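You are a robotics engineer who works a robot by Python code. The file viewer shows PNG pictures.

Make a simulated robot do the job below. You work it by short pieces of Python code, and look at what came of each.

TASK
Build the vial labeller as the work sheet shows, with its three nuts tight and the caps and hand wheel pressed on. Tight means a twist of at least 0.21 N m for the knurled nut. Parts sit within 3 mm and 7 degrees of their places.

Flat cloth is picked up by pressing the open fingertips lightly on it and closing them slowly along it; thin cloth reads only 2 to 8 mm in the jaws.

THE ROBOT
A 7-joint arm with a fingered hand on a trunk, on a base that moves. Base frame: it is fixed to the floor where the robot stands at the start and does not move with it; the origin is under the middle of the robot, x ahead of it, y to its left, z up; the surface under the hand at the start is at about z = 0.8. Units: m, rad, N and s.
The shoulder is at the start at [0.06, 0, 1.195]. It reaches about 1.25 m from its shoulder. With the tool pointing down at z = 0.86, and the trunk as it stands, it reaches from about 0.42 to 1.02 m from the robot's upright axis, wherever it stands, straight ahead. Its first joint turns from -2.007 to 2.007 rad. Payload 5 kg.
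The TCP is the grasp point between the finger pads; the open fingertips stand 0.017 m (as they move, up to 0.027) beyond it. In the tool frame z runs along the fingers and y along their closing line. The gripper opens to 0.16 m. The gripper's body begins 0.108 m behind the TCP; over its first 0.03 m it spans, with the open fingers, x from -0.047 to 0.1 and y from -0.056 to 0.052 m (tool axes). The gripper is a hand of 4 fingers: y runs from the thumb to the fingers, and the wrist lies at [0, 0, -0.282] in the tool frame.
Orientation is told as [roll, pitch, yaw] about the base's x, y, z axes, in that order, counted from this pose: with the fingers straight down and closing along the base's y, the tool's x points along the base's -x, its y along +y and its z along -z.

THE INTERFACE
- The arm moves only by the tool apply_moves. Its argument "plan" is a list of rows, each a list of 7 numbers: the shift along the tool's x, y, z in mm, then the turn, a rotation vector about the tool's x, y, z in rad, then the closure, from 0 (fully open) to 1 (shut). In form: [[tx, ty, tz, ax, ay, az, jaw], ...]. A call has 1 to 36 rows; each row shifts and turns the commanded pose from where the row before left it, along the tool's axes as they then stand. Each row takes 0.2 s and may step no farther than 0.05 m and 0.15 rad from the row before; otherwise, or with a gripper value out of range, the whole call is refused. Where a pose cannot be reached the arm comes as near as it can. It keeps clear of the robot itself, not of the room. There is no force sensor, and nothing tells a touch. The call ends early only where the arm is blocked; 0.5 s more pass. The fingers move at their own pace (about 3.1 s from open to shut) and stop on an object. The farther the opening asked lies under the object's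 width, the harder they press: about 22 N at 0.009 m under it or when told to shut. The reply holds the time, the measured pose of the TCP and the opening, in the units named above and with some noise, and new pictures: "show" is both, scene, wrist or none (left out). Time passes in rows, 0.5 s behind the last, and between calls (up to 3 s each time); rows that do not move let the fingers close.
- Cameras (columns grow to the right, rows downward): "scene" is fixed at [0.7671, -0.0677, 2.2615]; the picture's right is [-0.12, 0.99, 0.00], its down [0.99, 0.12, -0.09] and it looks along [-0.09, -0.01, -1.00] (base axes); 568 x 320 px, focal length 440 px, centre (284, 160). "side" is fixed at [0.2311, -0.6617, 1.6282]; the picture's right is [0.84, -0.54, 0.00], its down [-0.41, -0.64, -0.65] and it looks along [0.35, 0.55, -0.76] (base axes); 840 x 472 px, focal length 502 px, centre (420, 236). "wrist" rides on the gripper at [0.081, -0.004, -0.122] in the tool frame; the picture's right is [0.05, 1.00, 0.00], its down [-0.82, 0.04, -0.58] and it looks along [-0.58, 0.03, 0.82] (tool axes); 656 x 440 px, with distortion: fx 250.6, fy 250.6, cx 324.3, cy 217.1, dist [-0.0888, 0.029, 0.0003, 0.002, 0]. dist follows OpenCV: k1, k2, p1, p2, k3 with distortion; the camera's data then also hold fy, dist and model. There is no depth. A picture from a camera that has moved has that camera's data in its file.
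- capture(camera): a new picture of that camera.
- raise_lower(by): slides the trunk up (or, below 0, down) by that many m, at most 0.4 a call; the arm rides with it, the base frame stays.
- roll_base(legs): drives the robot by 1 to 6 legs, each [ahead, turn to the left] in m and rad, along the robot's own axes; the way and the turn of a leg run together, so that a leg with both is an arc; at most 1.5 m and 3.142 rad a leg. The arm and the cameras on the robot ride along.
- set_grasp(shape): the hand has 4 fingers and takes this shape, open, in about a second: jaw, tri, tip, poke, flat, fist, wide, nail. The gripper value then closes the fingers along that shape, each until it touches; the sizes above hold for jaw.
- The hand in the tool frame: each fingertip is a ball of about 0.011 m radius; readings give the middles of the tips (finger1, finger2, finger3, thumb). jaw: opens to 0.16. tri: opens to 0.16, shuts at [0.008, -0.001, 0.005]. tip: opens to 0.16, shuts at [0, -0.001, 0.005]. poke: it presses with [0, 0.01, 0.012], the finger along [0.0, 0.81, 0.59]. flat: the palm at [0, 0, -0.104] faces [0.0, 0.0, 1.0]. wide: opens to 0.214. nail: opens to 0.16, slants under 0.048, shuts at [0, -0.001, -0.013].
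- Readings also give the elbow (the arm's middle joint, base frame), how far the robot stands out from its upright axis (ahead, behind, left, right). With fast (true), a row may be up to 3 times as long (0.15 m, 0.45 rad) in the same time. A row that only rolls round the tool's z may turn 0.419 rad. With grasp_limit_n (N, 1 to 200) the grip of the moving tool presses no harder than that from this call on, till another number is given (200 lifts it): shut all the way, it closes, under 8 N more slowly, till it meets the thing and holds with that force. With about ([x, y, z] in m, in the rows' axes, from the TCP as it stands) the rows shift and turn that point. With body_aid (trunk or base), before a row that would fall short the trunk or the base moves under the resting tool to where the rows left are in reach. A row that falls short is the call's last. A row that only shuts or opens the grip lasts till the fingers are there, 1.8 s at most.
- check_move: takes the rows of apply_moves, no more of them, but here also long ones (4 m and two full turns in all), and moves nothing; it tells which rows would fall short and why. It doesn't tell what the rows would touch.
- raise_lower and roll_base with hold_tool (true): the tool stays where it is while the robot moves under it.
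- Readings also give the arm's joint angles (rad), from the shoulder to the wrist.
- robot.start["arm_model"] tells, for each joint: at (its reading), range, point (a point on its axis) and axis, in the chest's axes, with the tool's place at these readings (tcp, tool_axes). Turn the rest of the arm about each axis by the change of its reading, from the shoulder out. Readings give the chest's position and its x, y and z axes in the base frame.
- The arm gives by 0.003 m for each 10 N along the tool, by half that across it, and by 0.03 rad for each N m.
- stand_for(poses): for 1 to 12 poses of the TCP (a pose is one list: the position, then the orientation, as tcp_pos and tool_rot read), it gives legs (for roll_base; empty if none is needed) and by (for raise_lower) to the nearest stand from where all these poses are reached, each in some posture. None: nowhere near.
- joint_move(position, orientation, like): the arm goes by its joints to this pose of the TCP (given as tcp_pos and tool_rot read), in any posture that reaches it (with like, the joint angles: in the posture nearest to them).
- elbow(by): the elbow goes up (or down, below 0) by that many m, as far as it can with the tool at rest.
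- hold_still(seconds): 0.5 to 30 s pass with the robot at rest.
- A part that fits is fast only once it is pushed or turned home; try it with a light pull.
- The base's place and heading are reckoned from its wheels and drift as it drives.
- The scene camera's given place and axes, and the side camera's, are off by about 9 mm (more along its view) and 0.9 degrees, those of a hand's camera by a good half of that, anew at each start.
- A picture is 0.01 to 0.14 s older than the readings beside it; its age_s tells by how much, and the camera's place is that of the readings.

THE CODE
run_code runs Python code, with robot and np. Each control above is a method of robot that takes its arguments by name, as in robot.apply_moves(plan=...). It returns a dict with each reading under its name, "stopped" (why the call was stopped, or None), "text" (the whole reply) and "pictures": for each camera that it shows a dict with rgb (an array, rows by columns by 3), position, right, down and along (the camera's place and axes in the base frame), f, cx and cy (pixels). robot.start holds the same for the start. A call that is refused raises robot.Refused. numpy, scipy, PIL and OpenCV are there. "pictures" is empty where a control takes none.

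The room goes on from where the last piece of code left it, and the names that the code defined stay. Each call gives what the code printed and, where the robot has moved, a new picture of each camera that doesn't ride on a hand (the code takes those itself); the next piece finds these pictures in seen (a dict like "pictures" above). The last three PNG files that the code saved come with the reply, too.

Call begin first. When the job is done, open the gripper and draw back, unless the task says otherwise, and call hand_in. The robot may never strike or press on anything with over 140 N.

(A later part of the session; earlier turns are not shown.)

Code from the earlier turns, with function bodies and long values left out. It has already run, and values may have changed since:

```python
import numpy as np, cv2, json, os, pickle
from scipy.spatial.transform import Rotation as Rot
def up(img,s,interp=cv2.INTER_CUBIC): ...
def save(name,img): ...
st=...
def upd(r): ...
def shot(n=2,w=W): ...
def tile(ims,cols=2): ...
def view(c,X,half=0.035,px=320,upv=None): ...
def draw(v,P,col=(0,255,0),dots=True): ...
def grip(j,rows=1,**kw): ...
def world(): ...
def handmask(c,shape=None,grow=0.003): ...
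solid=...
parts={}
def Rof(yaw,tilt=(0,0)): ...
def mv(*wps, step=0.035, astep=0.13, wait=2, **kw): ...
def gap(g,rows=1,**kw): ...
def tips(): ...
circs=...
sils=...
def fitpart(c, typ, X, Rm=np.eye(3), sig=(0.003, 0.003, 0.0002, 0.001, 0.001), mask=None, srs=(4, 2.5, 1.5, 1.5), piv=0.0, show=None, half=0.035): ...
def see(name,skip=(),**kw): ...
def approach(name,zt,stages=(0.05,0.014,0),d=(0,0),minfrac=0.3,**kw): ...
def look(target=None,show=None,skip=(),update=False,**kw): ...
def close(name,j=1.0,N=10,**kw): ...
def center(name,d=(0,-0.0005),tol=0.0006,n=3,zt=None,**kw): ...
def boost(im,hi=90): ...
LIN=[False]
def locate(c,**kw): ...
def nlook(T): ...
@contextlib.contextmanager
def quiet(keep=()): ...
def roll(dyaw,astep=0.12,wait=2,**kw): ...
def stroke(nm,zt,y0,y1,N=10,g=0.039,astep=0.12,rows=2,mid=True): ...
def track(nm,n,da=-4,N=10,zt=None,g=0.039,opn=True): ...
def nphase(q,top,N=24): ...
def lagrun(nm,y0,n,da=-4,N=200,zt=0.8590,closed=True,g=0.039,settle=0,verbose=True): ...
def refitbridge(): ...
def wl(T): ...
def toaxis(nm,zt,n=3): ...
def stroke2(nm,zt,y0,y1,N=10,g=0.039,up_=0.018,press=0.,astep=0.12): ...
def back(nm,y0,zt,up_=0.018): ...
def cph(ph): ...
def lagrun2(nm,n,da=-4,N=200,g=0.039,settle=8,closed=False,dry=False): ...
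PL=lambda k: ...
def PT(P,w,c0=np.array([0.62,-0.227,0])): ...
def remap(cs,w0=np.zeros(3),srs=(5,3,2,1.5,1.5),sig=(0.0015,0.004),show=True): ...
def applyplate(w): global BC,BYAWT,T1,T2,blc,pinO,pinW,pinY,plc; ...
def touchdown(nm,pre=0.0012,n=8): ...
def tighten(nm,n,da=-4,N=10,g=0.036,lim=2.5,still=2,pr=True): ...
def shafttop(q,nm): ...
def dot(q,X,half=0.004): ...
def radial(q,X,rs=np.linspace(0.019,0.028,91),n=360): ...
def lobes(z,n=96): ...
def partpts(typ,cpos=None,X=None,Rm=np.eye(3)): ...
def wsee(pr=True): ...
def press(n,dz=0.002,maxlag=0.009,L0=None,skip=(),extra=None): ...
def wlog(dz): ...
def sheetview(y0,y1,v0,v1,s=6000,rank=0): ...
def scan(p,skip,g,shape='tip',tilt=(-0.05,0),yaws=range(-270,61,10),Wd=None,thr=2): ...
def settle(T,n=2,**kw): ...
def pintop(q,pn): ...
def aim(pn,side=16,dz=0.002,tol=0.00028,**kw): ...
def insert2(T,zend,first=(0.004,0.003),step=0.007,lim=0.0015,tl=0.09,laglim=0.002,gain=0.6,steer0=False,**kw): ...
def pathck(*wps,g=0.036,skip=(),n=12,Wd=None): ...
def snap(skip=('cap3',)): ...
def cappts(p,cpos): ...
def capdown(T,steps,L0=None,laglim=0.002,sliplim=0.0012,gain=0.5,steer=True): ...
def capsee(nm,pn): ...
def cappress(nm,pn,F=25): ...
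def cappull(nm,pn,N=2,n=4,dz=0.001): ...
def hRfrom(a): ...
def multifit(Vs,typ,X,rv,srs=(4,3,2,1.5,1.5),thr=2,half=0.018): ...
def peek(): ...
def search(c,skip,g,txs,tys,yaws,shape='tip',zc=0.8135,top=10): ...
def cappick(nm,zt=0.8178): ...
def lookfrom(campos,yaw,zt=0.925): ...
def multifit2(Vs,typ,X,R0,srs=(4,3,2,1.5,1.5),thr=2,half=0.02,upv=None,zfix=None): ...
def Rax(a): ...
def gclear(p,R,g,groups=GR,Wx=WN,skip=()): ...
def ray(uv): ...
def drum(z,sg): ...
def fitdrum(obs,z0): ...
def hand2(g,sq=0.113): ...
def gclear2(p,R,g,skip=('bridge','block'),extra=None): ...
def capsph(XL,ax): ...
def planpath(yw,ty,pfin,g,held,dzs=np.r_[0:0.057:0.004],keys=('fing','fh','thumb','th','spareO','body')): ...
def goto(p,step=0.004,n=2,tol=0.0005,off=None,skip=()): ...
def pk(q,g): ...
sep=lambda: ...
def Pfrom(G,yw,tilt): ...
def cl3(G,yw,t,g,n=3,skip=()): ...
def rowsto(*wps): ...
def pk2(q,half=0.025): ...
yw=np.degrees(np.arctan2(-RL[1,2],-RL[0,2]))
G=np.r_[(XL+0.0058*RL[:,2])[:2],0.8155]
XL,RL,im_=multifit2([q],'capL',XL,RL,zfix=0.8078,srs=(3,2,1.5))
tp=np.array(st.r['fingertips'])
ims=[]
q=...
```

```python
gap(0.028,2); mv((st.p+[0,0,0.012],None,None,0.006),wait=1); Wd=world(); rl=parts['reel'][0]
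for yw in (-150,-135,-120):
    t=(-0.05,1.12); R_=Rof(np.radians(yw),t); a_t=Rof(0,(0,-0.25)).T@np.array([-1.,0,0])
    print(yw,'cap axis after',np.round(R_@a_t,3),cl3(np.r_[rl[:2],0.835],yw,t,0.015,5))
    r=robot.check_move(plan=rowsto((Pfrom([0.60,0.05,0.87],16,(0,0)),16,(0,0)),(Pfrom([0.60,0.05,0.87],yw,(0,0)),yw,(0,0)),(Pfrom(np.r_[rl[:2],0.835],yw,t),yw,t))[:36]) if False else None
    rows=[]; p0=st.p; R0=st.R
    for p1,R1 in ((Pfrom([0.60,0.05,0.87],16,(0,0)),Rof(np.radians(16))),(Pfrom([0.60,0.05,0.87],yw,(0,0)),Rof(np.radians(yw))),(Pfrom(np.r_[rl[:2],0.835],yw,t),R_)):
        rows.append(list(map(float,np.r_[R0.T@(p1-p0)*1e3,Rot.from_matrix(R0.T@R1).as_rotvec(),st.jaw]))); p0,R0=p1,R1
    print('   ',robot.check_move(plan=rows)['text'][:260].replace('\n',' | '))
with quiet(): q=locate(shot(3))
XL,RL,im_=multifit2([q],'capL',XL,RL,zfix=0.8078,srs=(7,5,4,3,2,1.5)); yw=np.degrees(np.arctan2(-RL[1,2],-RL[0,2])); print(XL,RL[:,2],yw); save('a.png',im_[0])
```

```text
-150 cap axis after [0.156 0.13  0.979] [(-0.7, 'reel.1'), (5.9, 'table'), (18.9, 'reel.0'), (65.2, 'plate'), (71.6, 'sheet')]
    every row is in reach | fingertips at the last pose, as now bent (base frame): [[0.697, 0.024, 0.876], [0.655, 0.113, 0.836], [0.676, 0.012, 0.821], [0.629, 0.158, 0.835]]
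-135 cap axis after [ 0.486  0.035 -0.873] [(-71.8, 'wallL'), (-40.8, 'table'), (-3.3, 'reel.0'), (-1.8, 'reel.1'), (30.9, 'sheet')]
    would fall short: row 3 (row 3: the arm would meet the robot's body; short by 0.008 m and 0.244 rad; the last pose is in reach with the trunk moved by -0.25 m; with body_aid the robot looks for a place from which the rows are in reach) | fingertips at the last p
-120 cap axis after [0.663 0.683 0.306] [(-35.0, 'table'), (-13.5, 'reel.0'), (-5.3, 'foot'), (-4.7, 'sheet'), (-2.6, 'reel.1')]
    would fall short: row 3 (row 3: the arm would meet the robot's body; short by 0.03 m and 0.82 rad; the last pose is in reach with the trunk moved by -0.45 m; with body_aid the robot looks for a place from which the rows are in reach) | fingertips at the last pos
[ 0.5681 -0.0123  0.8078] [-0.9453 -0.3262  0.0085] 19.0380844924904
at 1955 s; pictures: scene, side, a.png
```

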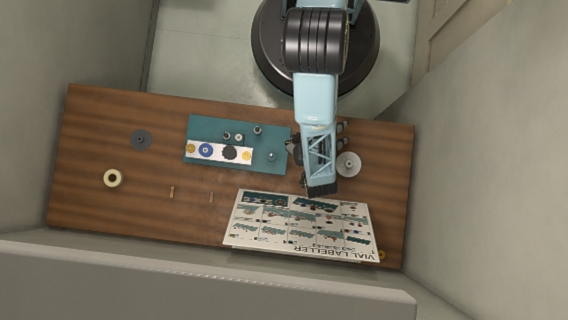

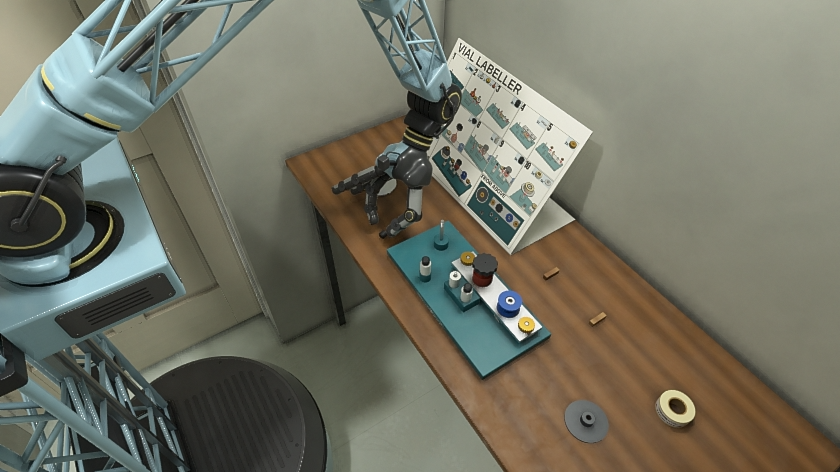

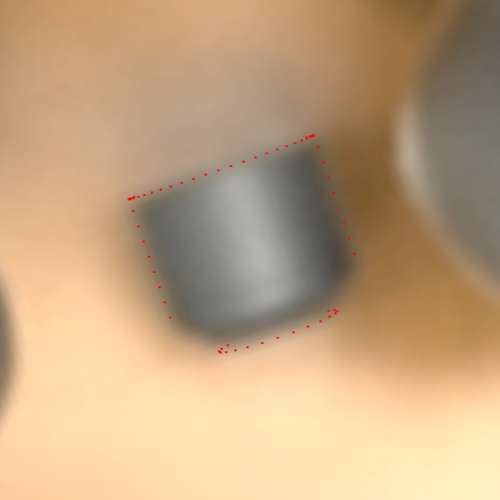

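```python
import types,dis
def gl(code):
    s={i.argval for i in dis.get_instructions(code) if i.opname=='LOAD_GLOBAL'}
    for k in code.co_consts:
        if isinstance(k,types.CodeType): s|=gl(k)
    return s
use={}
for n,f in list(globals().items()):
    if isinstance(f,types.FunctionType) and f.__globals__ is globals():
        for g_ in gl(f.__code__):
            v=globals().get(g_)
            if v is not None and not callable(v) and not isinstance(v,types.ModuleType): use.setdefault(g_,[]).append(n)
for k,v in sorted(use.items()): print(k,type(globals()[k]).__name__,v[:6])
R0=np.diag([-1.,1,-1]); print(np.abs(Rof(st.yaw,st.tilt)-st.R).max())
```

```text
BC ndarray ['brerr', 'brmove', 'brservo', 'applyplate']
BD ndarray ['bridgefeat', 'fitbridge', 'brlook', 'setbridge']
BT float ['brep', 'brerr', 'brmove', 'brservo']
BV list ['camof']
BYAWT float64 ['brerr', 'brmove', 'brservo', 'applyplate']
CR ndarray ['mkcam', 'toolcam', 'handmask', 'camof', 'brlook']
CT ndarray ['mkcam', 'toolcam', 'handmask', 'camof', 'brlook']
DF ndarray ['hand2']
DT ndarray ['hand2']
E list ['raw', 'res']
FX dict ['fcap']
HE_R ndarray ['withpose', 'blend', 'toolpose']
HE_t ndarray ['withpose', 'blend', 'toolpose']
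HR0 ndarray ['hRfrom']
L0 float64 ['wlog']
LIN list ['find', 'heldfit', 'capsee', 'cappull', 'cappick', 'multifit']
LOG list ['tighten']
M dict ['ov', 'feats', 'pintop']
NH ndarray ['recentre', 'toaxis']
OB0 dict ['opts']
ONP set ['PL', 'applyplate']
PW list ['applyplate']
R0 ndarray ['rpy2R', 'R2rpy', 'brep']
SS int ['rect2', 'match']
TO ndarray ['wsee']
VC list ['snap']
VV list ['res']
WN dict ['gclear2', 'planpath']
WPH float64 ['lobes']
WRIM float ['partpts']
WY float64 ['wsee']
Wd dict ['search', 'cl3']
X0 ndarray ['sheetof']
XL ndarray ['planpath']
allv list ['sheetof', 'ov']
ax ndarray ['planpath']
backs dict ['_partpts']
blc ndarray ['feats', 'applyplate']
boxes dict ['world', 'setbridge', 'refitbridge', 'applyplate']
cal list ['match', 'solve']
circs dict ['feats', 'gearpose', 'shafttop', '_partpts', 'pintop']
extraF dict ['feats', 'setbridge', 'refitbridge']
feet dict ['_partpts']
hm ndarray ['rect2', 'vis', 'fitc']
ims list ['nlook', 'peek', 'pk', 'pk2']
names list ['allpts']
o0 int ['allpts']
ob dict ['brservo']
oi ndarray ['allpts']
pA ndarray ['peek']
parts dict ['world', 'feats', 'see', 'approach', 'sethold', 'release']
pins dict ['world', 'feats', 'PL', 'applyplate', 'pintop', 'aim']
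plc ndarray ['feats', 'applyplate']
q dict ['brservo']
robot Robot ['send', 'chk', 'hold', 'cap', 'shape']
s0 ndarray ['sheetview']
sN ndarray ['sheetpose', 'plane']
sO ndarray ['rect', 'sheetpose', 'plane']
sR ndarray ['rect', 'sheetpose', 'plane']
sU ndarray ['rect', 'sheetpose', 'plane']
sils dict ['_partpts', 'pintop']
solid dict ['world', 'fitpart', 'heldfit', 'heldmask', 'showfit', 'probe']
st S ['upd', 'sync', 'info', 'send', 'go', 'path']
su ndarray ['sheetview']
t_ ndarray ['drum']
tc dict ['ray', 'fitdrum']
tgt ndarray ['peek']
un list ['nlook']
6.772360450213455e-15
at 1955 s; pictures: none, as the robot has not moved
```

```python
def chkposes(poses):
    rows=[]; p0=st.p; Ra=st.R
    for p1,y1,t1 in poses:
        R1=Rof(np.radians(y1),t1); rows.append(list(map(float,np.r_[Ra.T@(np.array(p1)-p0)*1e3,Rot.from_matrix(Ra.T@R1).as_rotvec(),st.jaw]))); p0,Ra=np.array(p1),R1
    return robot.check_move(plan=rows)['text'].split('\n')[0][:260]
for yw in (-150,-135,-120):
    t=(-0.05,1.12); R_=Rof(np.radians(yw),t); a_t=Rof(0,(0,-0.25)).T@np.array([-1.,0,0])
    print(yw,'cap axis after',np.round(R_@a_t,3),cl3(np.r_[rl[:2],0.835],yw,t,0.015,5))
    print('   ',chkposes([(Pfrom([0.60,0.05,0.87],16,(0,0)),16,(0,0)),(Pfrom([0.60,0.05,0.87],yw,(0,0)),yw,(0,0)),(Pfrom(np.r_[rl[:2],0.835],yw,t),yw,t)]))
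with quiet(): q=locate(shot(3))
print((q['P']-st.p)*1e3)
XL,RL,im_=multifit2([q],'capL',XL,RL,zfix=0.8078,srs=(7,5,4,3,2,1.5)); yw=np.degrees(np.arctan2(-RL[1,2],-RL[0,2])); print(XL,RL[:,2],yw)
print(st.r['elbow'],st.r.get('joints'))
```

```text
-150 cap axis after [0.156 0.13  0.979] [(-0.7, 'reel.1'), (5.9, 'table'), (18.9, 'reel.0'), (65.2, 'plate'), (71.6, 'sheet')]
    every row is in reach
-135 cap axis after [0.117 0.165 0.979] [(-0.7, 'reel.1'), (5.9, 'table'), (18.9, 'reel.0'), (42.7, 'foot'), (43.0, 'sheet')]
    every row is in reach
-120 cap axis after [0.07  0.19  0.979] [(-0.7, 'reel.1'), (5.9, 'table'), (18.4, 'foot'), (18.9, 'reel.0'), (19.2, 'sheet')]
    every row is in reach
[ 1.7286 -1.4352  2.0014]
[ 0.5679 -0.012   0.8078] [-0.9467 -0.322   0.0105] 18.784335494465605
[0.4792, -0.0379, 1.4645] None
at 1955 s; pictures: scene, side
```

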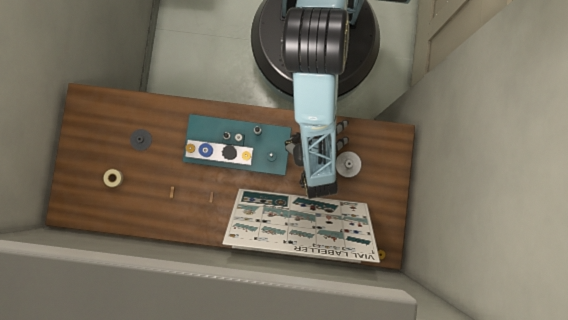

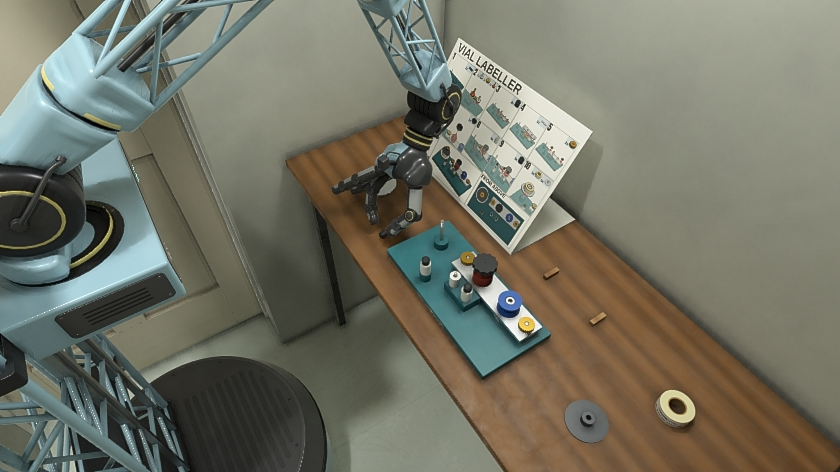

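```python
TS=(-0.05,1.12); YS=-135
mv((Pfrom([0.57,-0.01,0.86],16,(0,0.3)),16,(0,0.3)),(Pfrom([0.60,0.05,0.875],10,(0,0)),10,(0,0)),wait=0)
mv((st.p,-60),wait=0); print(st.r['elbow']); mv((st.p,YS),wait=0); print(st.r['elbow'])
mv((Pfrom([0.615,0.09,0.872],YS,(0,0.6)),YS,(0,0.6)),wait=0); print(st.r['elbow'])
mv((Pfrom(np.r_[rl[:2],0.865],YS,TS),YS,TS),wait=3); print(st.r['elbow'])
q,o=see('reel'); print((q['P']-st.p)*1e3); save('a.png',o['img']); save('b.png',up(q['rgb'],2))
```

```text
[0.3867, 0.0478, 1.5735]
[0.3771, 0.118, 1.5642]
[0.3631, -0.2989, 1.4621]
[0.323, -0.4249, 1.2091]
locate: no landmarks, blend used
reel seen at [0.64   0.1381 0.8   ] moved mm [-0.08 -0.34] med 0.24 n 100/120 frac 0.76
[ 0.8514 -1.7477  2.3752]
at 1966 s; pictures: scene, side, a.png, b.png
```

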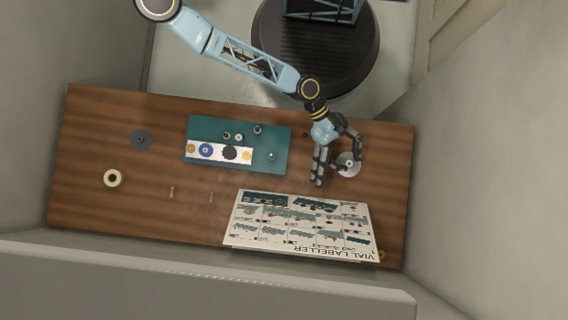

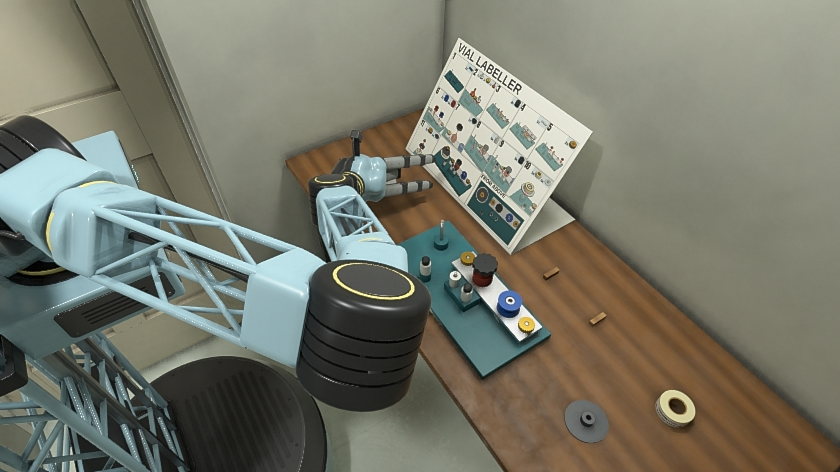

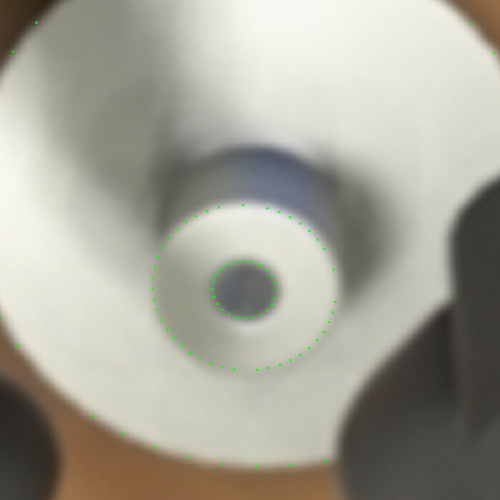

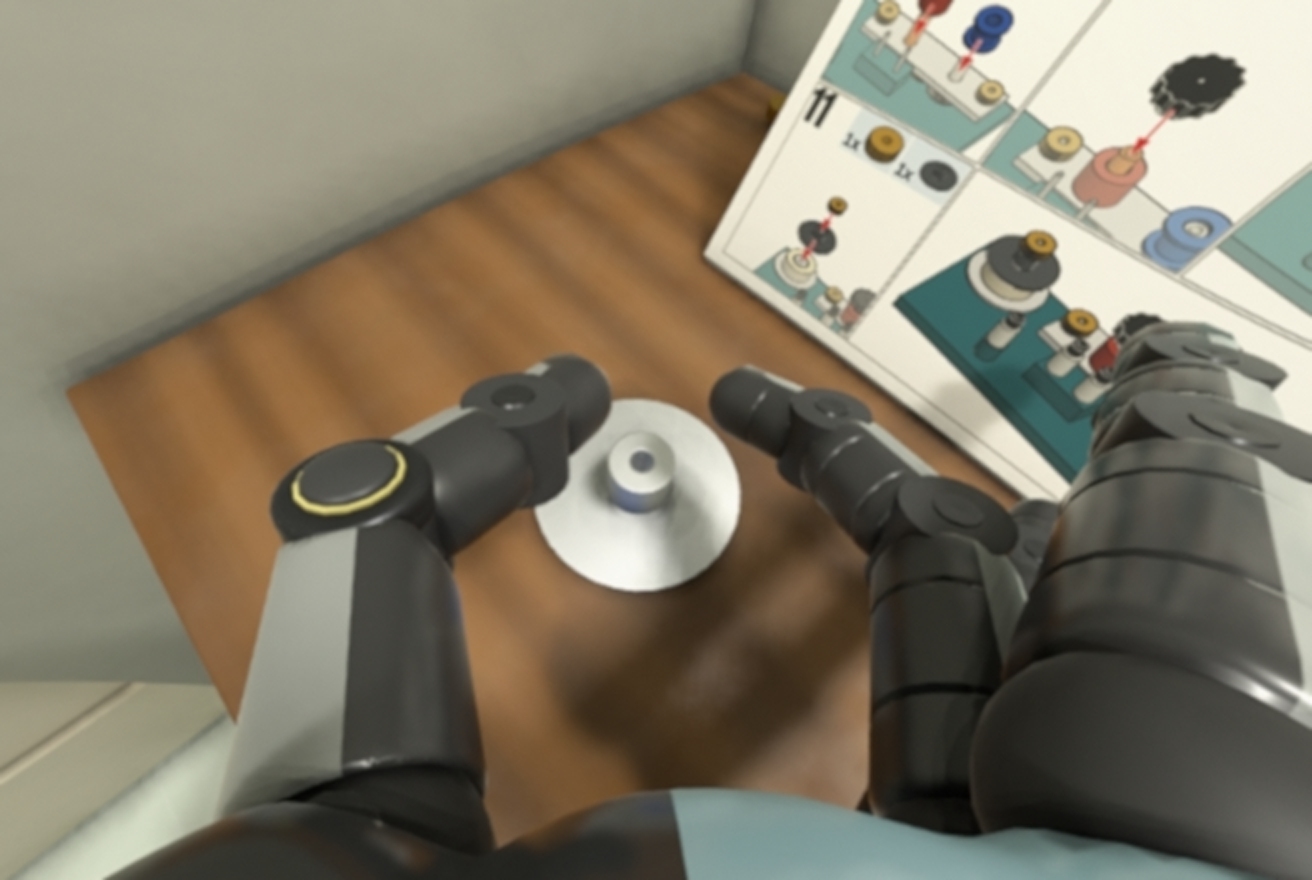

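```python
mv((Pfrom([0.615,0.09,0.872],YS,(0,0.6)),YS,(0,0.6)),(Pfrom([0.60,0.05,0.875],YS,(0,0)),YS,(0,0)),wait=0); print(st.r['elbow'])
mv((st.p,18),wait=0); print(st.r['elbow'])
TPK=(0,-0.25); G=np.r_[(XL+0.007*RL[:,2])[:2],0.84]
mv((Pfrom(G,18,TPK)-st.off,18,TPK),wait=3); print(st.r['elbow'])
with quiet(): q=locate(shot(3))
st.off=q['P']-st.p; ims=[]
XL,RL,im_=multifit2([q],'capL',XL,RL,zfix=0.8078,srs=(4,3,2,1.5)); yw=np.degrees(np.arctan2(-RL[1,2],-RL[0,2])); print(XL,RL[:,2],yw); ims+=im_
XLt=np.array([0.5679,-0.012,0.8078]); axt=np.array([-0.9467,-0.322,0]); yw=18.8
G=np.r_[(XLt+0.0068*axt)[:2],0.8165]; mv((st.p,yw),wait=0); q=goto(Pfrom(G,yw,TPK),step=0.005,n=3)
gap(0.021,2)
with quiet(): q=locate(shot(2))
pk2(q); tp=np.array(st.r['fingertips'])
for i in (1,3): B=q['P']+q['R']@tp[i]; print('tip',B,'s mm %.1f'%((B-XLt)@axt*1e3),'side %.1f'%((B-XLt)@np.cross([0,0,1],axt)*1e3),'above axis %.1f'%((B[2]-XL[2])*1e3))
save('a.png',tile(ims,2))
```

```text
[0.384, 0.065, 1.573]
[0.3945, -0.0781, 1.5593]
[0.3935, -0.0238, 1.5692]
[ 0.5678 -0.0126  0.8079] [-0.9522 -0.3052  0.0098] 17.77198865015208
  at [ 0.5606 -0.0137  0.8209] err [ 0.52  0.44 -0.46] true-cmd [ 2.61 -1.09  1.79]
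  tcp [ 0.5606 -0.0137  0.8209] t-c [ 2.54 -1.14  1.75] [[29.3, 125.1, -15.2], [1.0, 20.8, 6.2], [-29.8, 124.1, -14.4], [0.8, -23.2, 4.4]] 0.0216
tip [0.5543 0.0061 0.8146] s mm 7.0 side -21.5 above axis 6.8
tip [ 0.5684 -0.0356  0.8163] s mm 7.1 side 22.5 above axis 8.5
at 1981 s; pictures: scene, side, a.png
```

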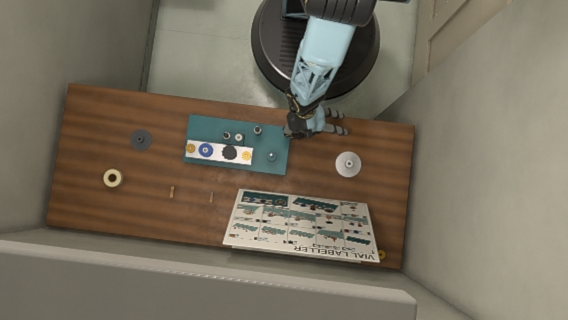

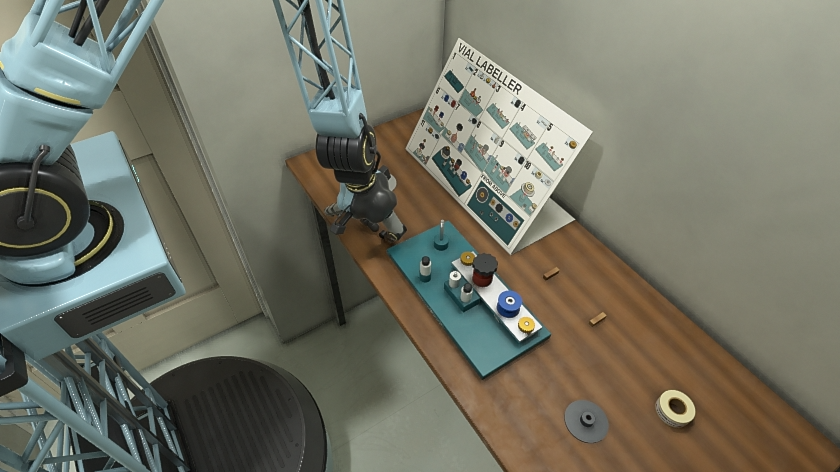

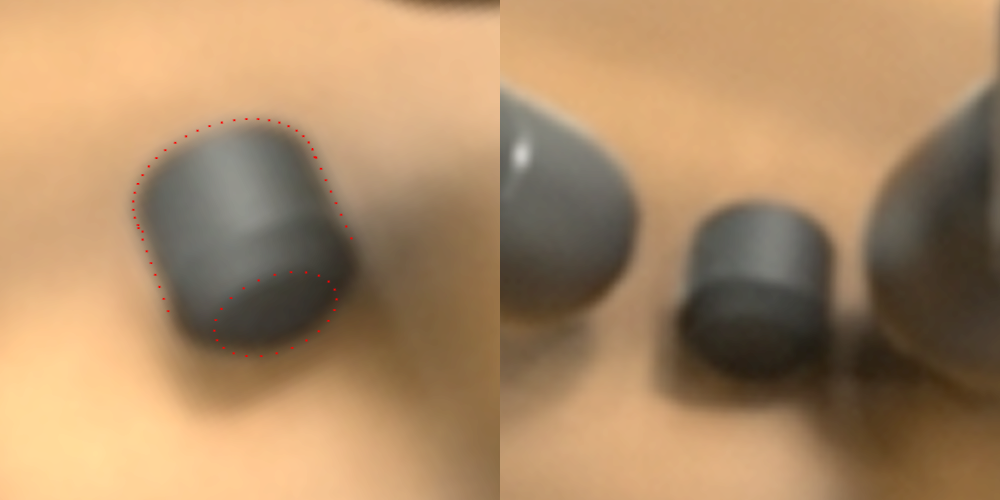

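```python
ims=[]; mv((st.p+[0,0,-0.0028],None,None,0.002),wait=2)
grip(1.0,3,grasp_limit_n=3)
with quiet(): q=locate(shot(1))
pk2(q); hXl=q['R'].T@(XLt-q['P']); hAl=q['R'].T@axt; hXl[1]=(np.array(st.r['fingertips'])[[1,3],1].mean()+0.001); print(hXl*1e3,hAl)
mv((st.p+[0,0,0.008],None,None,0.002),wait=1); print(tips(),sep())
if sep()>0.03:
    mv((Pfrom([0.57,0.0,0.85],18,TPK),18,TPK,0.015),(Pfrom([0.60,0.05,0.875],10,(0,0)),10,(0,0)),(None,YS),wait=0); print(sep())
    if sep()>0.028:
        mv((Pfrom([0.615,0.09,0.872],YS,(0,0.6)),YS,(0,0.6)),(Pfrom(np.r_[rl[:2]-[0.004,0.004],0.85],YS,TS)-[0.001,-0.0017,0.0024],YS,TS),wait=2); print(tips(),sep())
q=shot(2); pk2(q,0.035); save('a.png',tile(ims,2)); save('b.png',up(q['rgb'],2))
```

```text
tcp [ 0.5607 -0.0141  0.8187] t-c [ 2.7  -1.49  2.41] [[29.8, 114.3, -5.8], [-0.2, 14.4, 6.2], [-29.7, 110.9, -4.1], [-0.7, -16.8, 3.9]] 0.0103
[-4.5591 -0.2    12.4016] [ 0.9697 -0.0006 -0.2441]
[[29.0, 109.9, -4.8], [-0.2, 14.4, 6.2], [-29.7, 110.9, -4.1], [-0.7, -16.8, 3.9]] 0.0312
0.0312
[[30.4, 109.6, -4.7], [-0.1, 14.0, 7.0], [-29.7, 110.9, -4.1], [0.1, -16.0, 3.4]] 0.03
  tcp [0.6336 0.1316 0.8518] t-c [ 1.48 -1.15  2.06] [[30.4, 109.6, -4.7], [-0.1, 14.0, 7.0], [-29.7, 110.9, -4.1], [0.1, -16.0, 3.4]] 0.0068
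at 1994 s; pictures: scene, side, a.png, b.png
```

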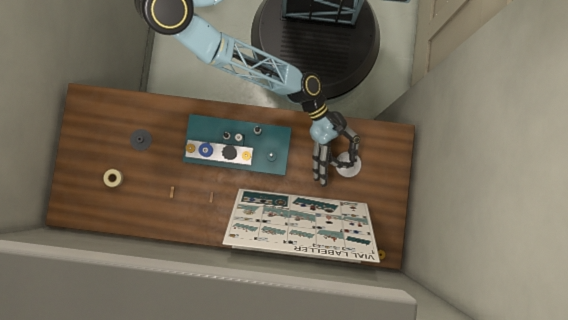

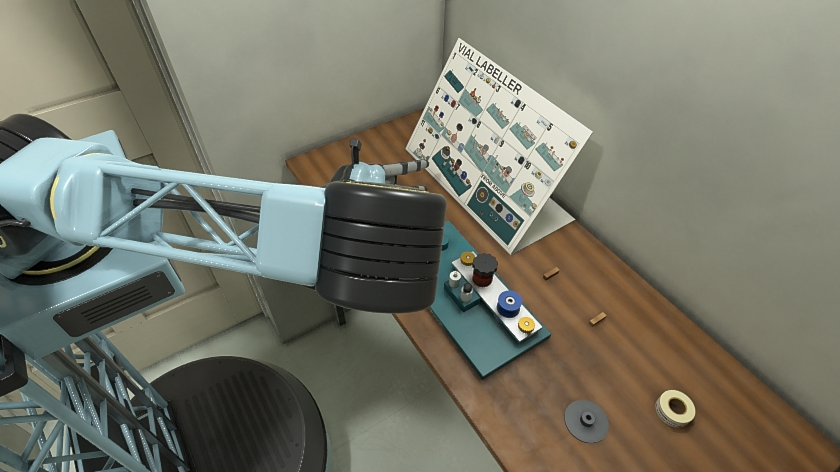

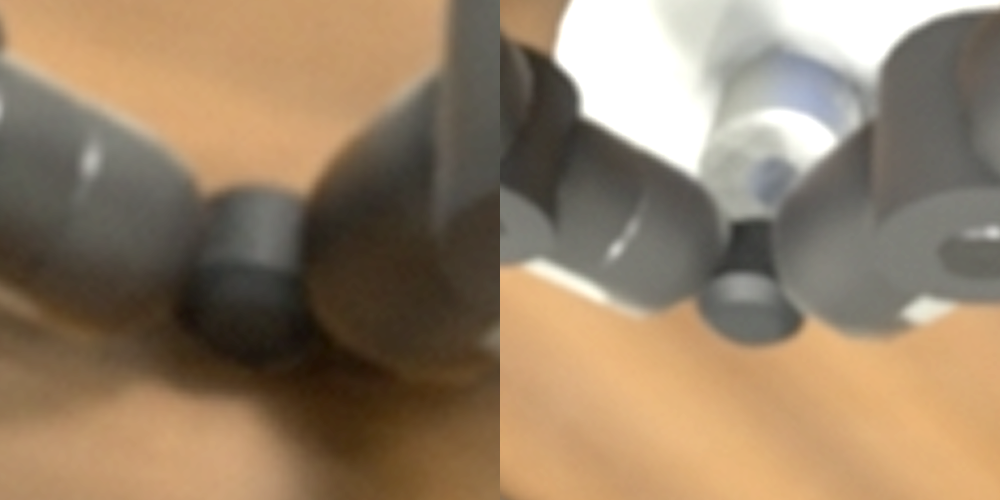

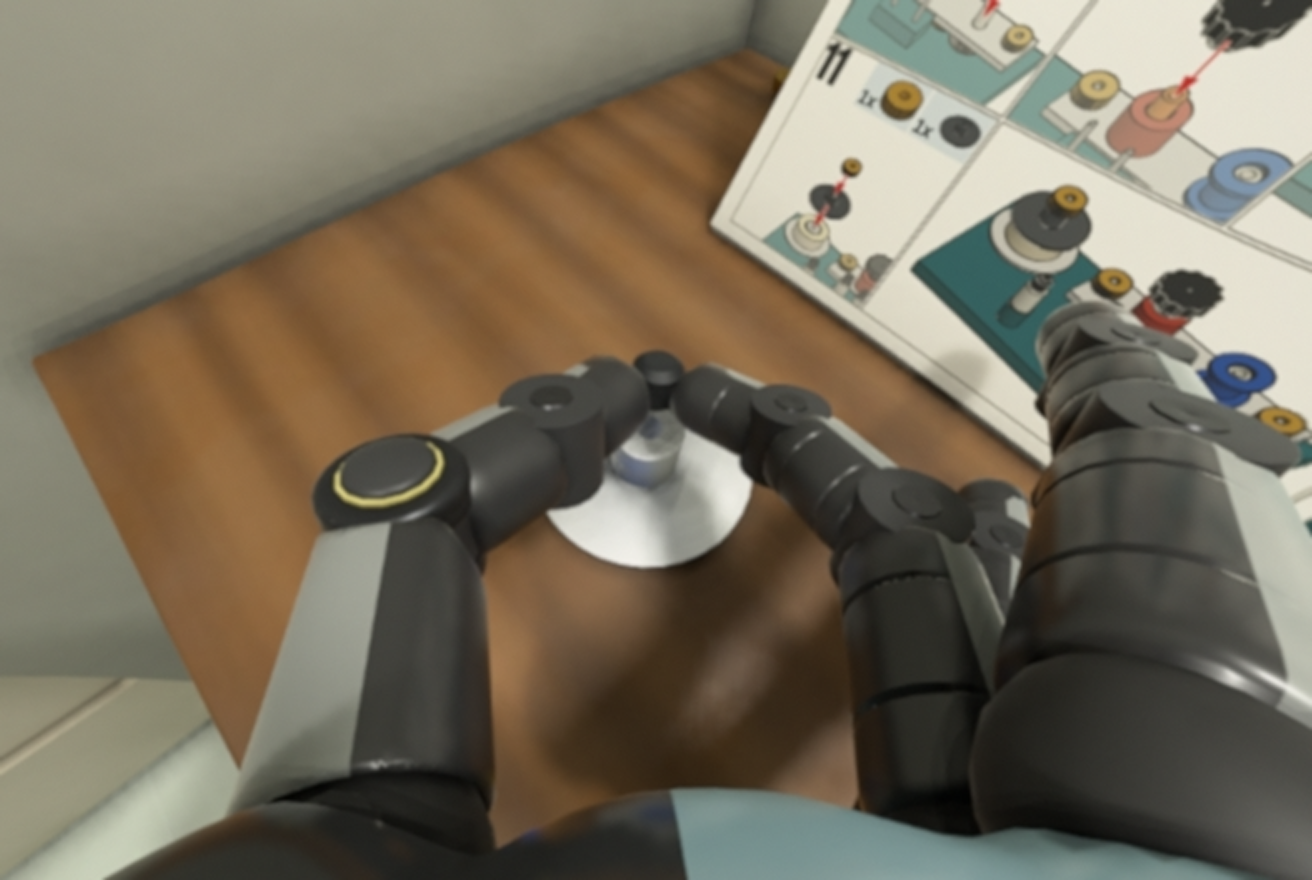

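```python
Xg=q['P']+q['R']@(hXl+[0,0,0.001]); Ag=q['R']@hAl
def Rax2(a,ref):
    a=a/np.linalg.norm(a); x=np.cross(ref,a); x/=np.linalg.norm(x); return np.c_[x,np.cross(a,x),a]
circs['capS']=[(0.0078,0.0),(0.005,0.0139),(0.0078,0.011)]; solid['capS']=solid['capL']; sils['capS']=sils['capL']
Rg=Rax2(Ag,q['R'][:,1]); LIN[0]=True
try: o=fitpart(q,'capS',Xg,Rg,sig=(0.0008,0.0008,0.0008,0.12,0.12),piv=0.007,mask=handmask(q,grow=-0.0008),half=0.015,srs=(4,3,2,1.5,1.5))
finally: LIN[0]=False
orl=fitpart(q,'reel',rl,mask=cv2.bitwise_or(handmask(q,grow=0.002),cv2.circle(np.zeros((440,656),np.uint8),(330,195),22,255,-1)))
print('cap bottom',o['X'],'axis',o['R'][:,2],'prior',Xg,Ag,'frac',o['frac'],'reel',orl['X'],orl['frac'])
v=view(q,o['X']+o['R']@[0,0,0.007],0.016,500,upv=q['R'][:,0]); v['rgb']=boost(v['rgb'],150); P_,_=partpts('capS',q['position'],o['X'],o['R']); draw(v,o['X']+P_@o['R'].T,(255,0,0)); save('a.png',tile([v['rgb'],orl['img']],2))
tp=np.array(st.r['fingertips']); print([q['P']+q['R']@tp[i] for i in range(4)])
```

```text
cap bottom [0.6409 0.1407 0.8427] axis [0.23   0.1038 0.9676] prior [0.641  0.1384 0.8419] [0.1188 0.1687 0.9784] frac 0.4298245614035088 reel [0.6396 0.1387 0.7999] 0.24166666666666667
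[array([0.7148, 0.0594, 0.8857]), array([0.6478, 0.1257, 0.8493]), array([0.6987, 0.0392, 0.8314]), array([0.6248, 0.1453, 0.8498])]
at 1994 s; pictures: a.png
```

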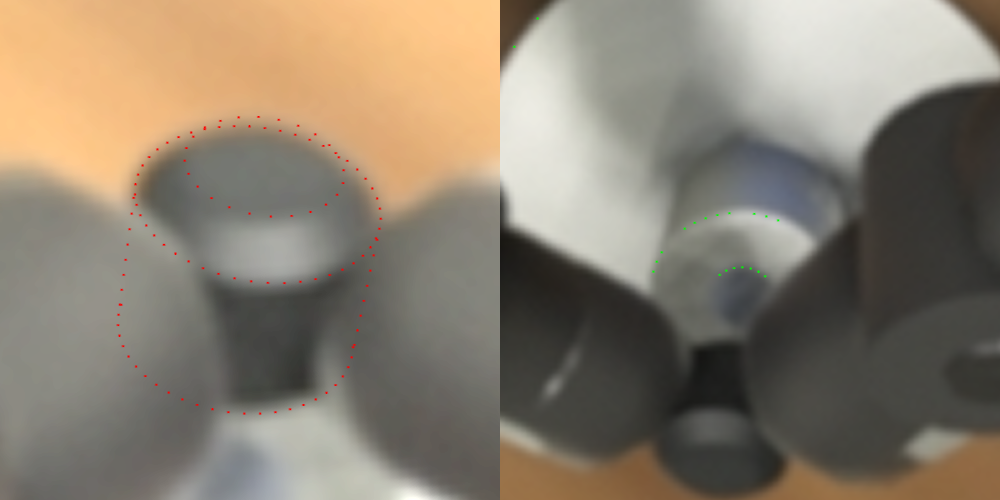

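```python
ims=[]
mv((st.p+[-0.0013,-0.0013,-0.0095],None,None,0.005),(st.p+[-0.0013,-0.0013,-0.0138],None,None,0.002),wait=1); print(tips(),sep())
q=shot(1); pk2(q,0.03)
gap(0.021,2); q=shot(1); pk2(q,0.03)
gap(0.032,2); q=shot(2); pk2(q,0.03); save('a.png',tile([cv2.rotate(i,cv2.ROTATE_180) for i in ims],3))
```

```text
[[30.4, 109.6, -4.7], [-0.1, 14.0, 7.0], [-29.7, 110.9, -4.1], [-0.3, -15.2, 3.9]] 0.0292
  tcp [0.6315 0.1299 0.8381] t-c [ 0.73 -1.51  2.09] [[30.4, 109.6, -4.7], [-0.1, 14.0, 7.0], [-29.7, 110.9, -4.1], [-0.3, -15.2, 3.9]] 0.0064
  tcp [0.6315 0.1299 0.8381] t-c [ 0.68 -1.52  2.11] [[29.6, 124.2, -14.9], [0.2, 20.9, 6.7], [-30.0, 124.1, -14.7], [-0.3, -22.6, 4.2]] 0.0201
  tcp [0.6315 0.1299 0.8381] t-c [ 0.68 -1.52  2.11] [[29.7, 125.0, -15.5], [-0.3, 26.5, 6.7], [-30.5, 123.1, -13.0], [0.0, -28.9, 4.9]] 0.0325
at 1998 s; pictures: scene, side, a.png
```

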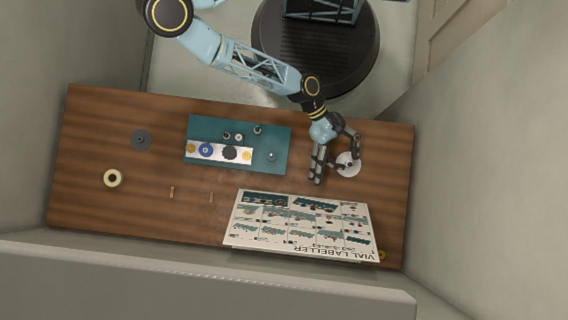

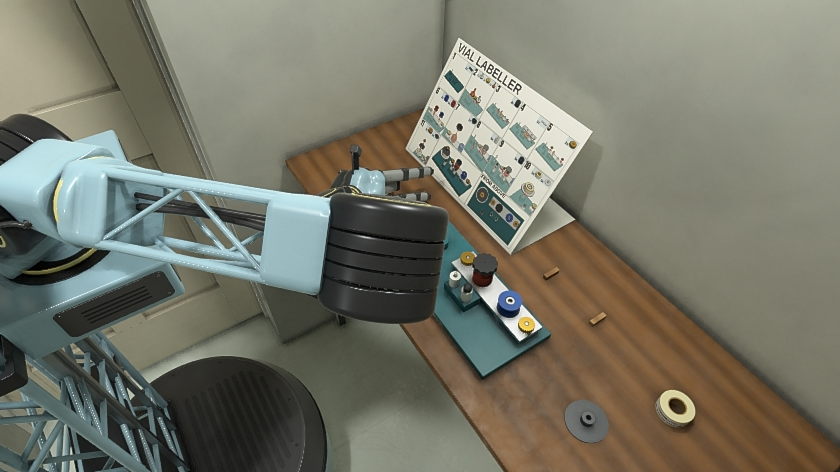

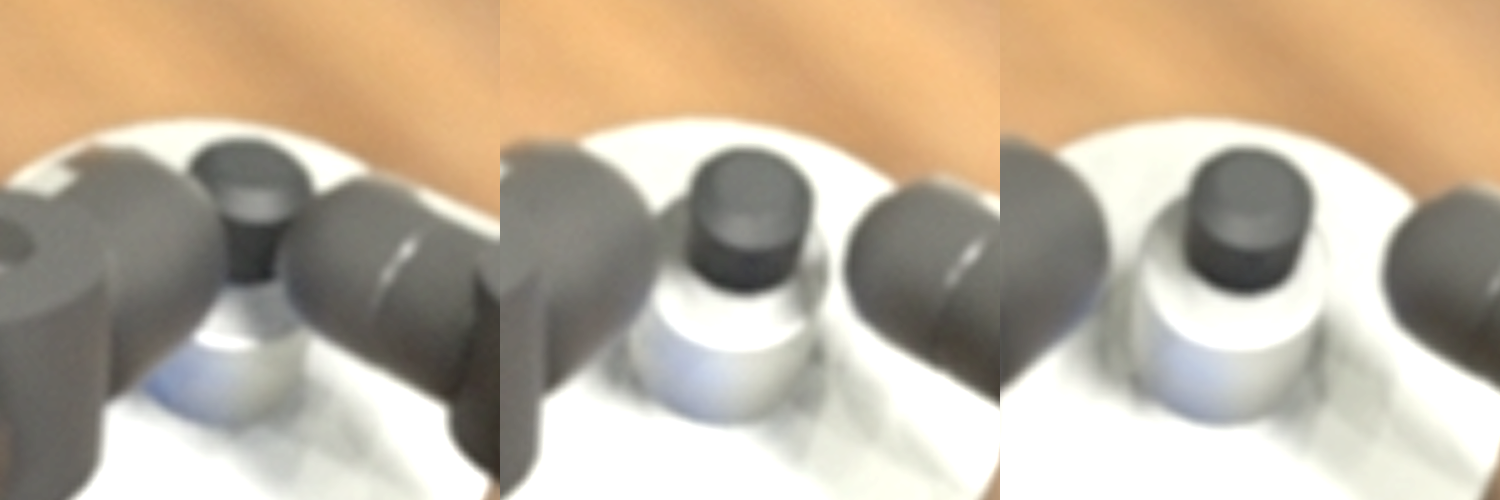

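```python
mv((st.p+[-0.004,-0.004,0.035],None,None,0.008),(Pfrom([0.625,0.12,0.885],YS,(0,0.6)),YS,(0,0.6)),(np.r_[0.641,0.141,0.885],YS,(-0.03,0)),wait=3); print(st.r['elbow'])
parts['cap2']=(np.array([0.6418,0.1405,0.8252]),'cap')
gap(0.028,1); LIN[0]=True
try:
    q,o=see('cap2',skip=('reel',),srs=(5,3,2,1.5),half=0.02); parts['cap2']=(np.r_[o['X'][:2],0.8252],'cap')
    q,o=approach('cap2',0.8405,stages=(0.022,0.008),skip=('reel',),half=0.02)
finally: LIN[0]=False
```

```text
[0.3895, 0.0973, 1.5616]
locate: no landmarks, blend used
cap2 seen at [0.6424 0.1402 0.8252] moved mm [ 0.57 -0.27] med 0.21 n 57/106 frac 0.46
locate: no landmarks, blend used
cap2 seen at [0.6425 0.1402 0.8253] moved mm [ 0.14 -0.04] med 0.20 n 81/106 frac 0.68
  part in tool frame mm [-0.1  -2.8  39.47]
locate: no landmarks, blend used
cap2 seen at [0.6418 0.1397 0.8253] moved mm [-0.6  -0.49] med 0.23 n 88/106 frac 0.69
  part in tool frame mm [-0.61 -0.89 23.05]
at 2006 s; pictures: scene, side, a.png, b.png
```

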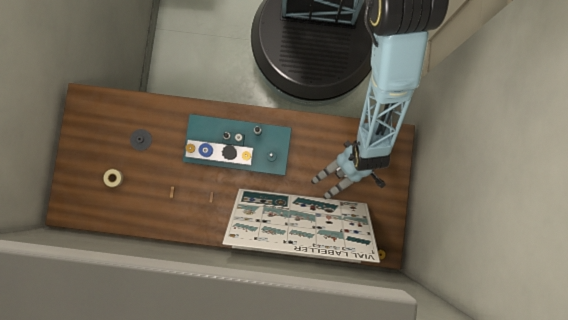

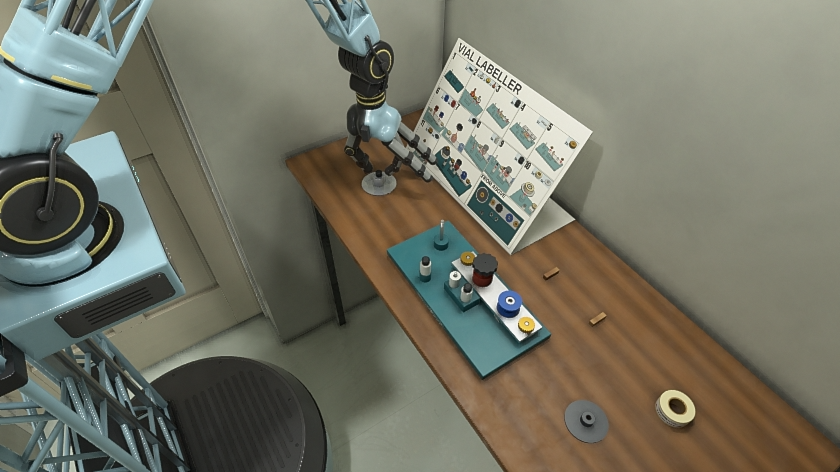

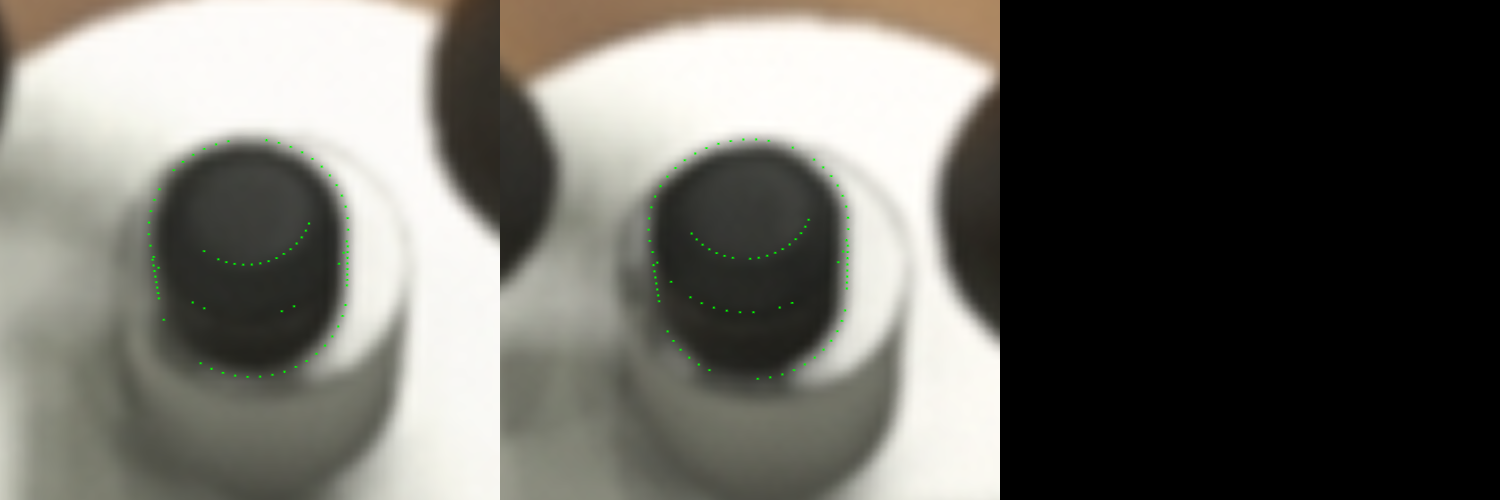

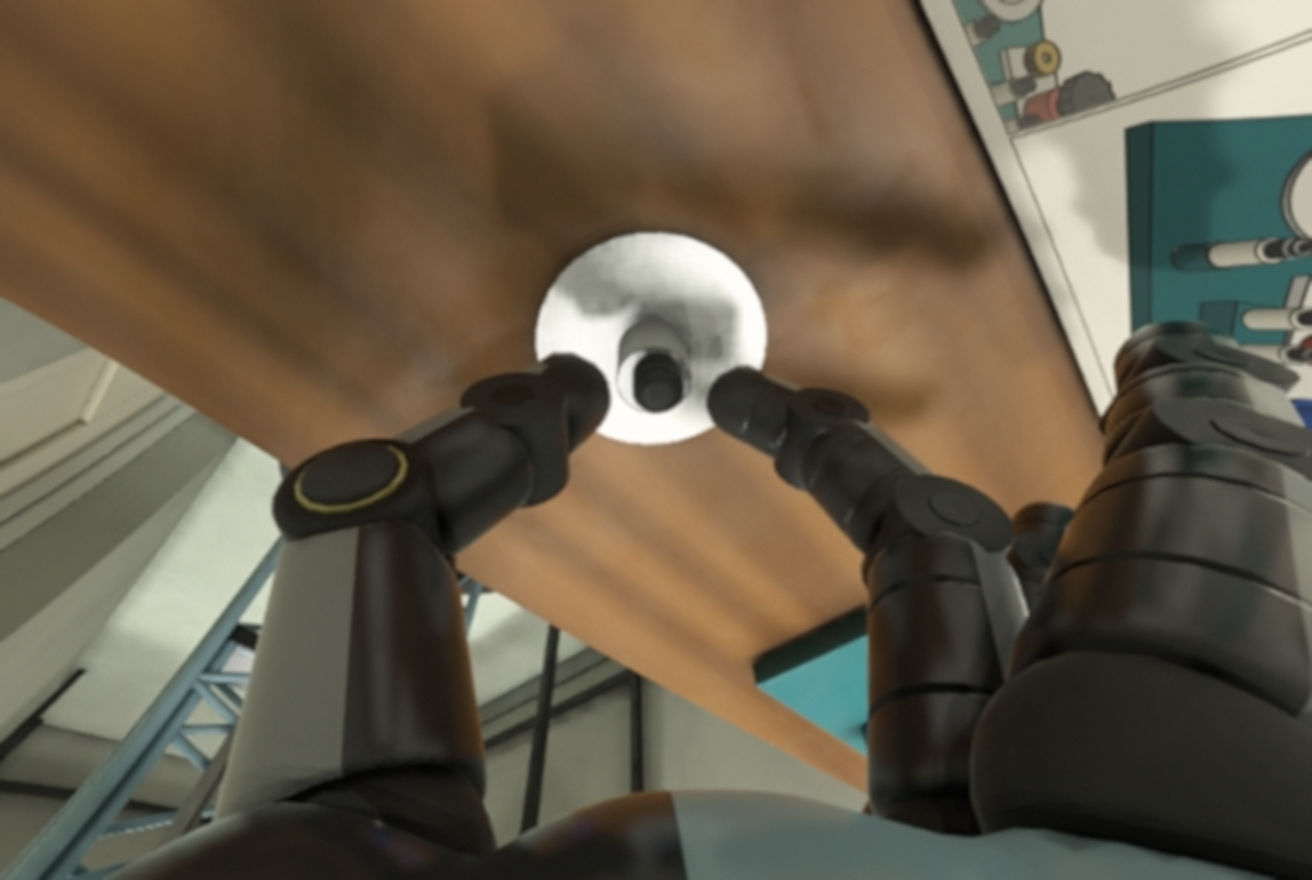

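```python
LIN[0]=True
try:
    q,o=center('cap2',d=(0.0002,-0.0005),zt=0.8408,n=5,skip=('reel',),half=0.02); print(tips())
    q,o=close('cap2',1.0,4,skip=('reel',),half=0.02); i0=o['img']
finally: LIN[0]=False
print('hX',st.hX*1e3,'tcp',q['P'][2]); ims=[i0]
mv((st.p+[0,0,0.006],None,None,0.003),(st.p+[-0.01,-0.07,0.02],None,None,0.012),wait=2)
for i in range(2):
    with quiet(('held',)): q,o=look(sig=(0.001,0.001,0.00015,0.04,0.04))
    ims.append(o['img']); print(st.r['finger_gap'],tips()[1],tips()[3],o['tR'][:,2],st.hR[:,2])
    if i<1: upd(robot.hold_still(seconds=4))
save('a.png',tile(ims,3))
```

```text
locate: no landmarks, blend used
cap2 seen at [0.6417 0.1397 0.8252] moved mm [-0.02 -0.02] med 0.22 n 90/106 frac 0.70
  part off the pinch (tool mm) [-0.83 -0.06  7.52] tcp z 0.8483
locate: no landmarks, blend used
cap2 seen at [0.6422 0.1391 0.8253] moved mm [ 0.42 -0.6 ] med 0.20 n 84/106 frac 0.68
  part off the pinch (tool mm) [0.15 0.54 1.93] tcp z 0.8427
locate: no landmarks, blend used
cap2 seen at [0.6422 0.1401 0.8253] moved mm [0.45 0.41] med 0.22 n 80/106 frac 0.68
  part off the pinch (tool mm) [0.45 0.34 0.41] tcp z 0.8412
[[30.3, 124.8, -14.7], [0.0, 23.7, 5.7], [-30.3, 124.9, -15.0], [-0.6, -27.3, 5.0]]
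gap 0.0105 [[29.6, 108.3, -1.8], [0.5, 17.3, 6.6], [-29.7, 108.5, -3.4], [-0.3, -17.9, 4.1]]
locate: no landmarks, blend used
cap2 seen at [0.6426 0.1395 0.8252] moved mm [ 0.85 -0.28] med 0.19 n 46/106 frac 0.38
  part in tool [ 0.46  0.26 16.  ]
hX [ 0.4567  0.2586 15.9983] tcp 0.8411971472171332
held: bottom in tool mm [ 0.25  0.32 16.01] axis(world) [0.002 0.01 ] sd [ 0.11  0.11  0.15 12.38 13.46] med 0.16 frac 0.48
0.0105 [0.5, 17.3, 6.6] [-0.3, -17.9, 4.1] [ 0.0083  0.026  -0.9996] [ 0.0009  0.0319 -0.9995]
held: bottom in tool mm [ 0.26  0.25 16.01] axis(world) [0.004 0.004] sd [ 0.1   0.11  0.15 11.97 13.17] med 0.14 frac 0.51
0.0105 [0.5, 17.3, 6.6] [-0.3, -17.9, 4.1] [ 0.0052  0.0312 -0.9995] [ 0.0009  0.0319 -0.9995]
at 2015 s; pictures: scene, side, a.png
```

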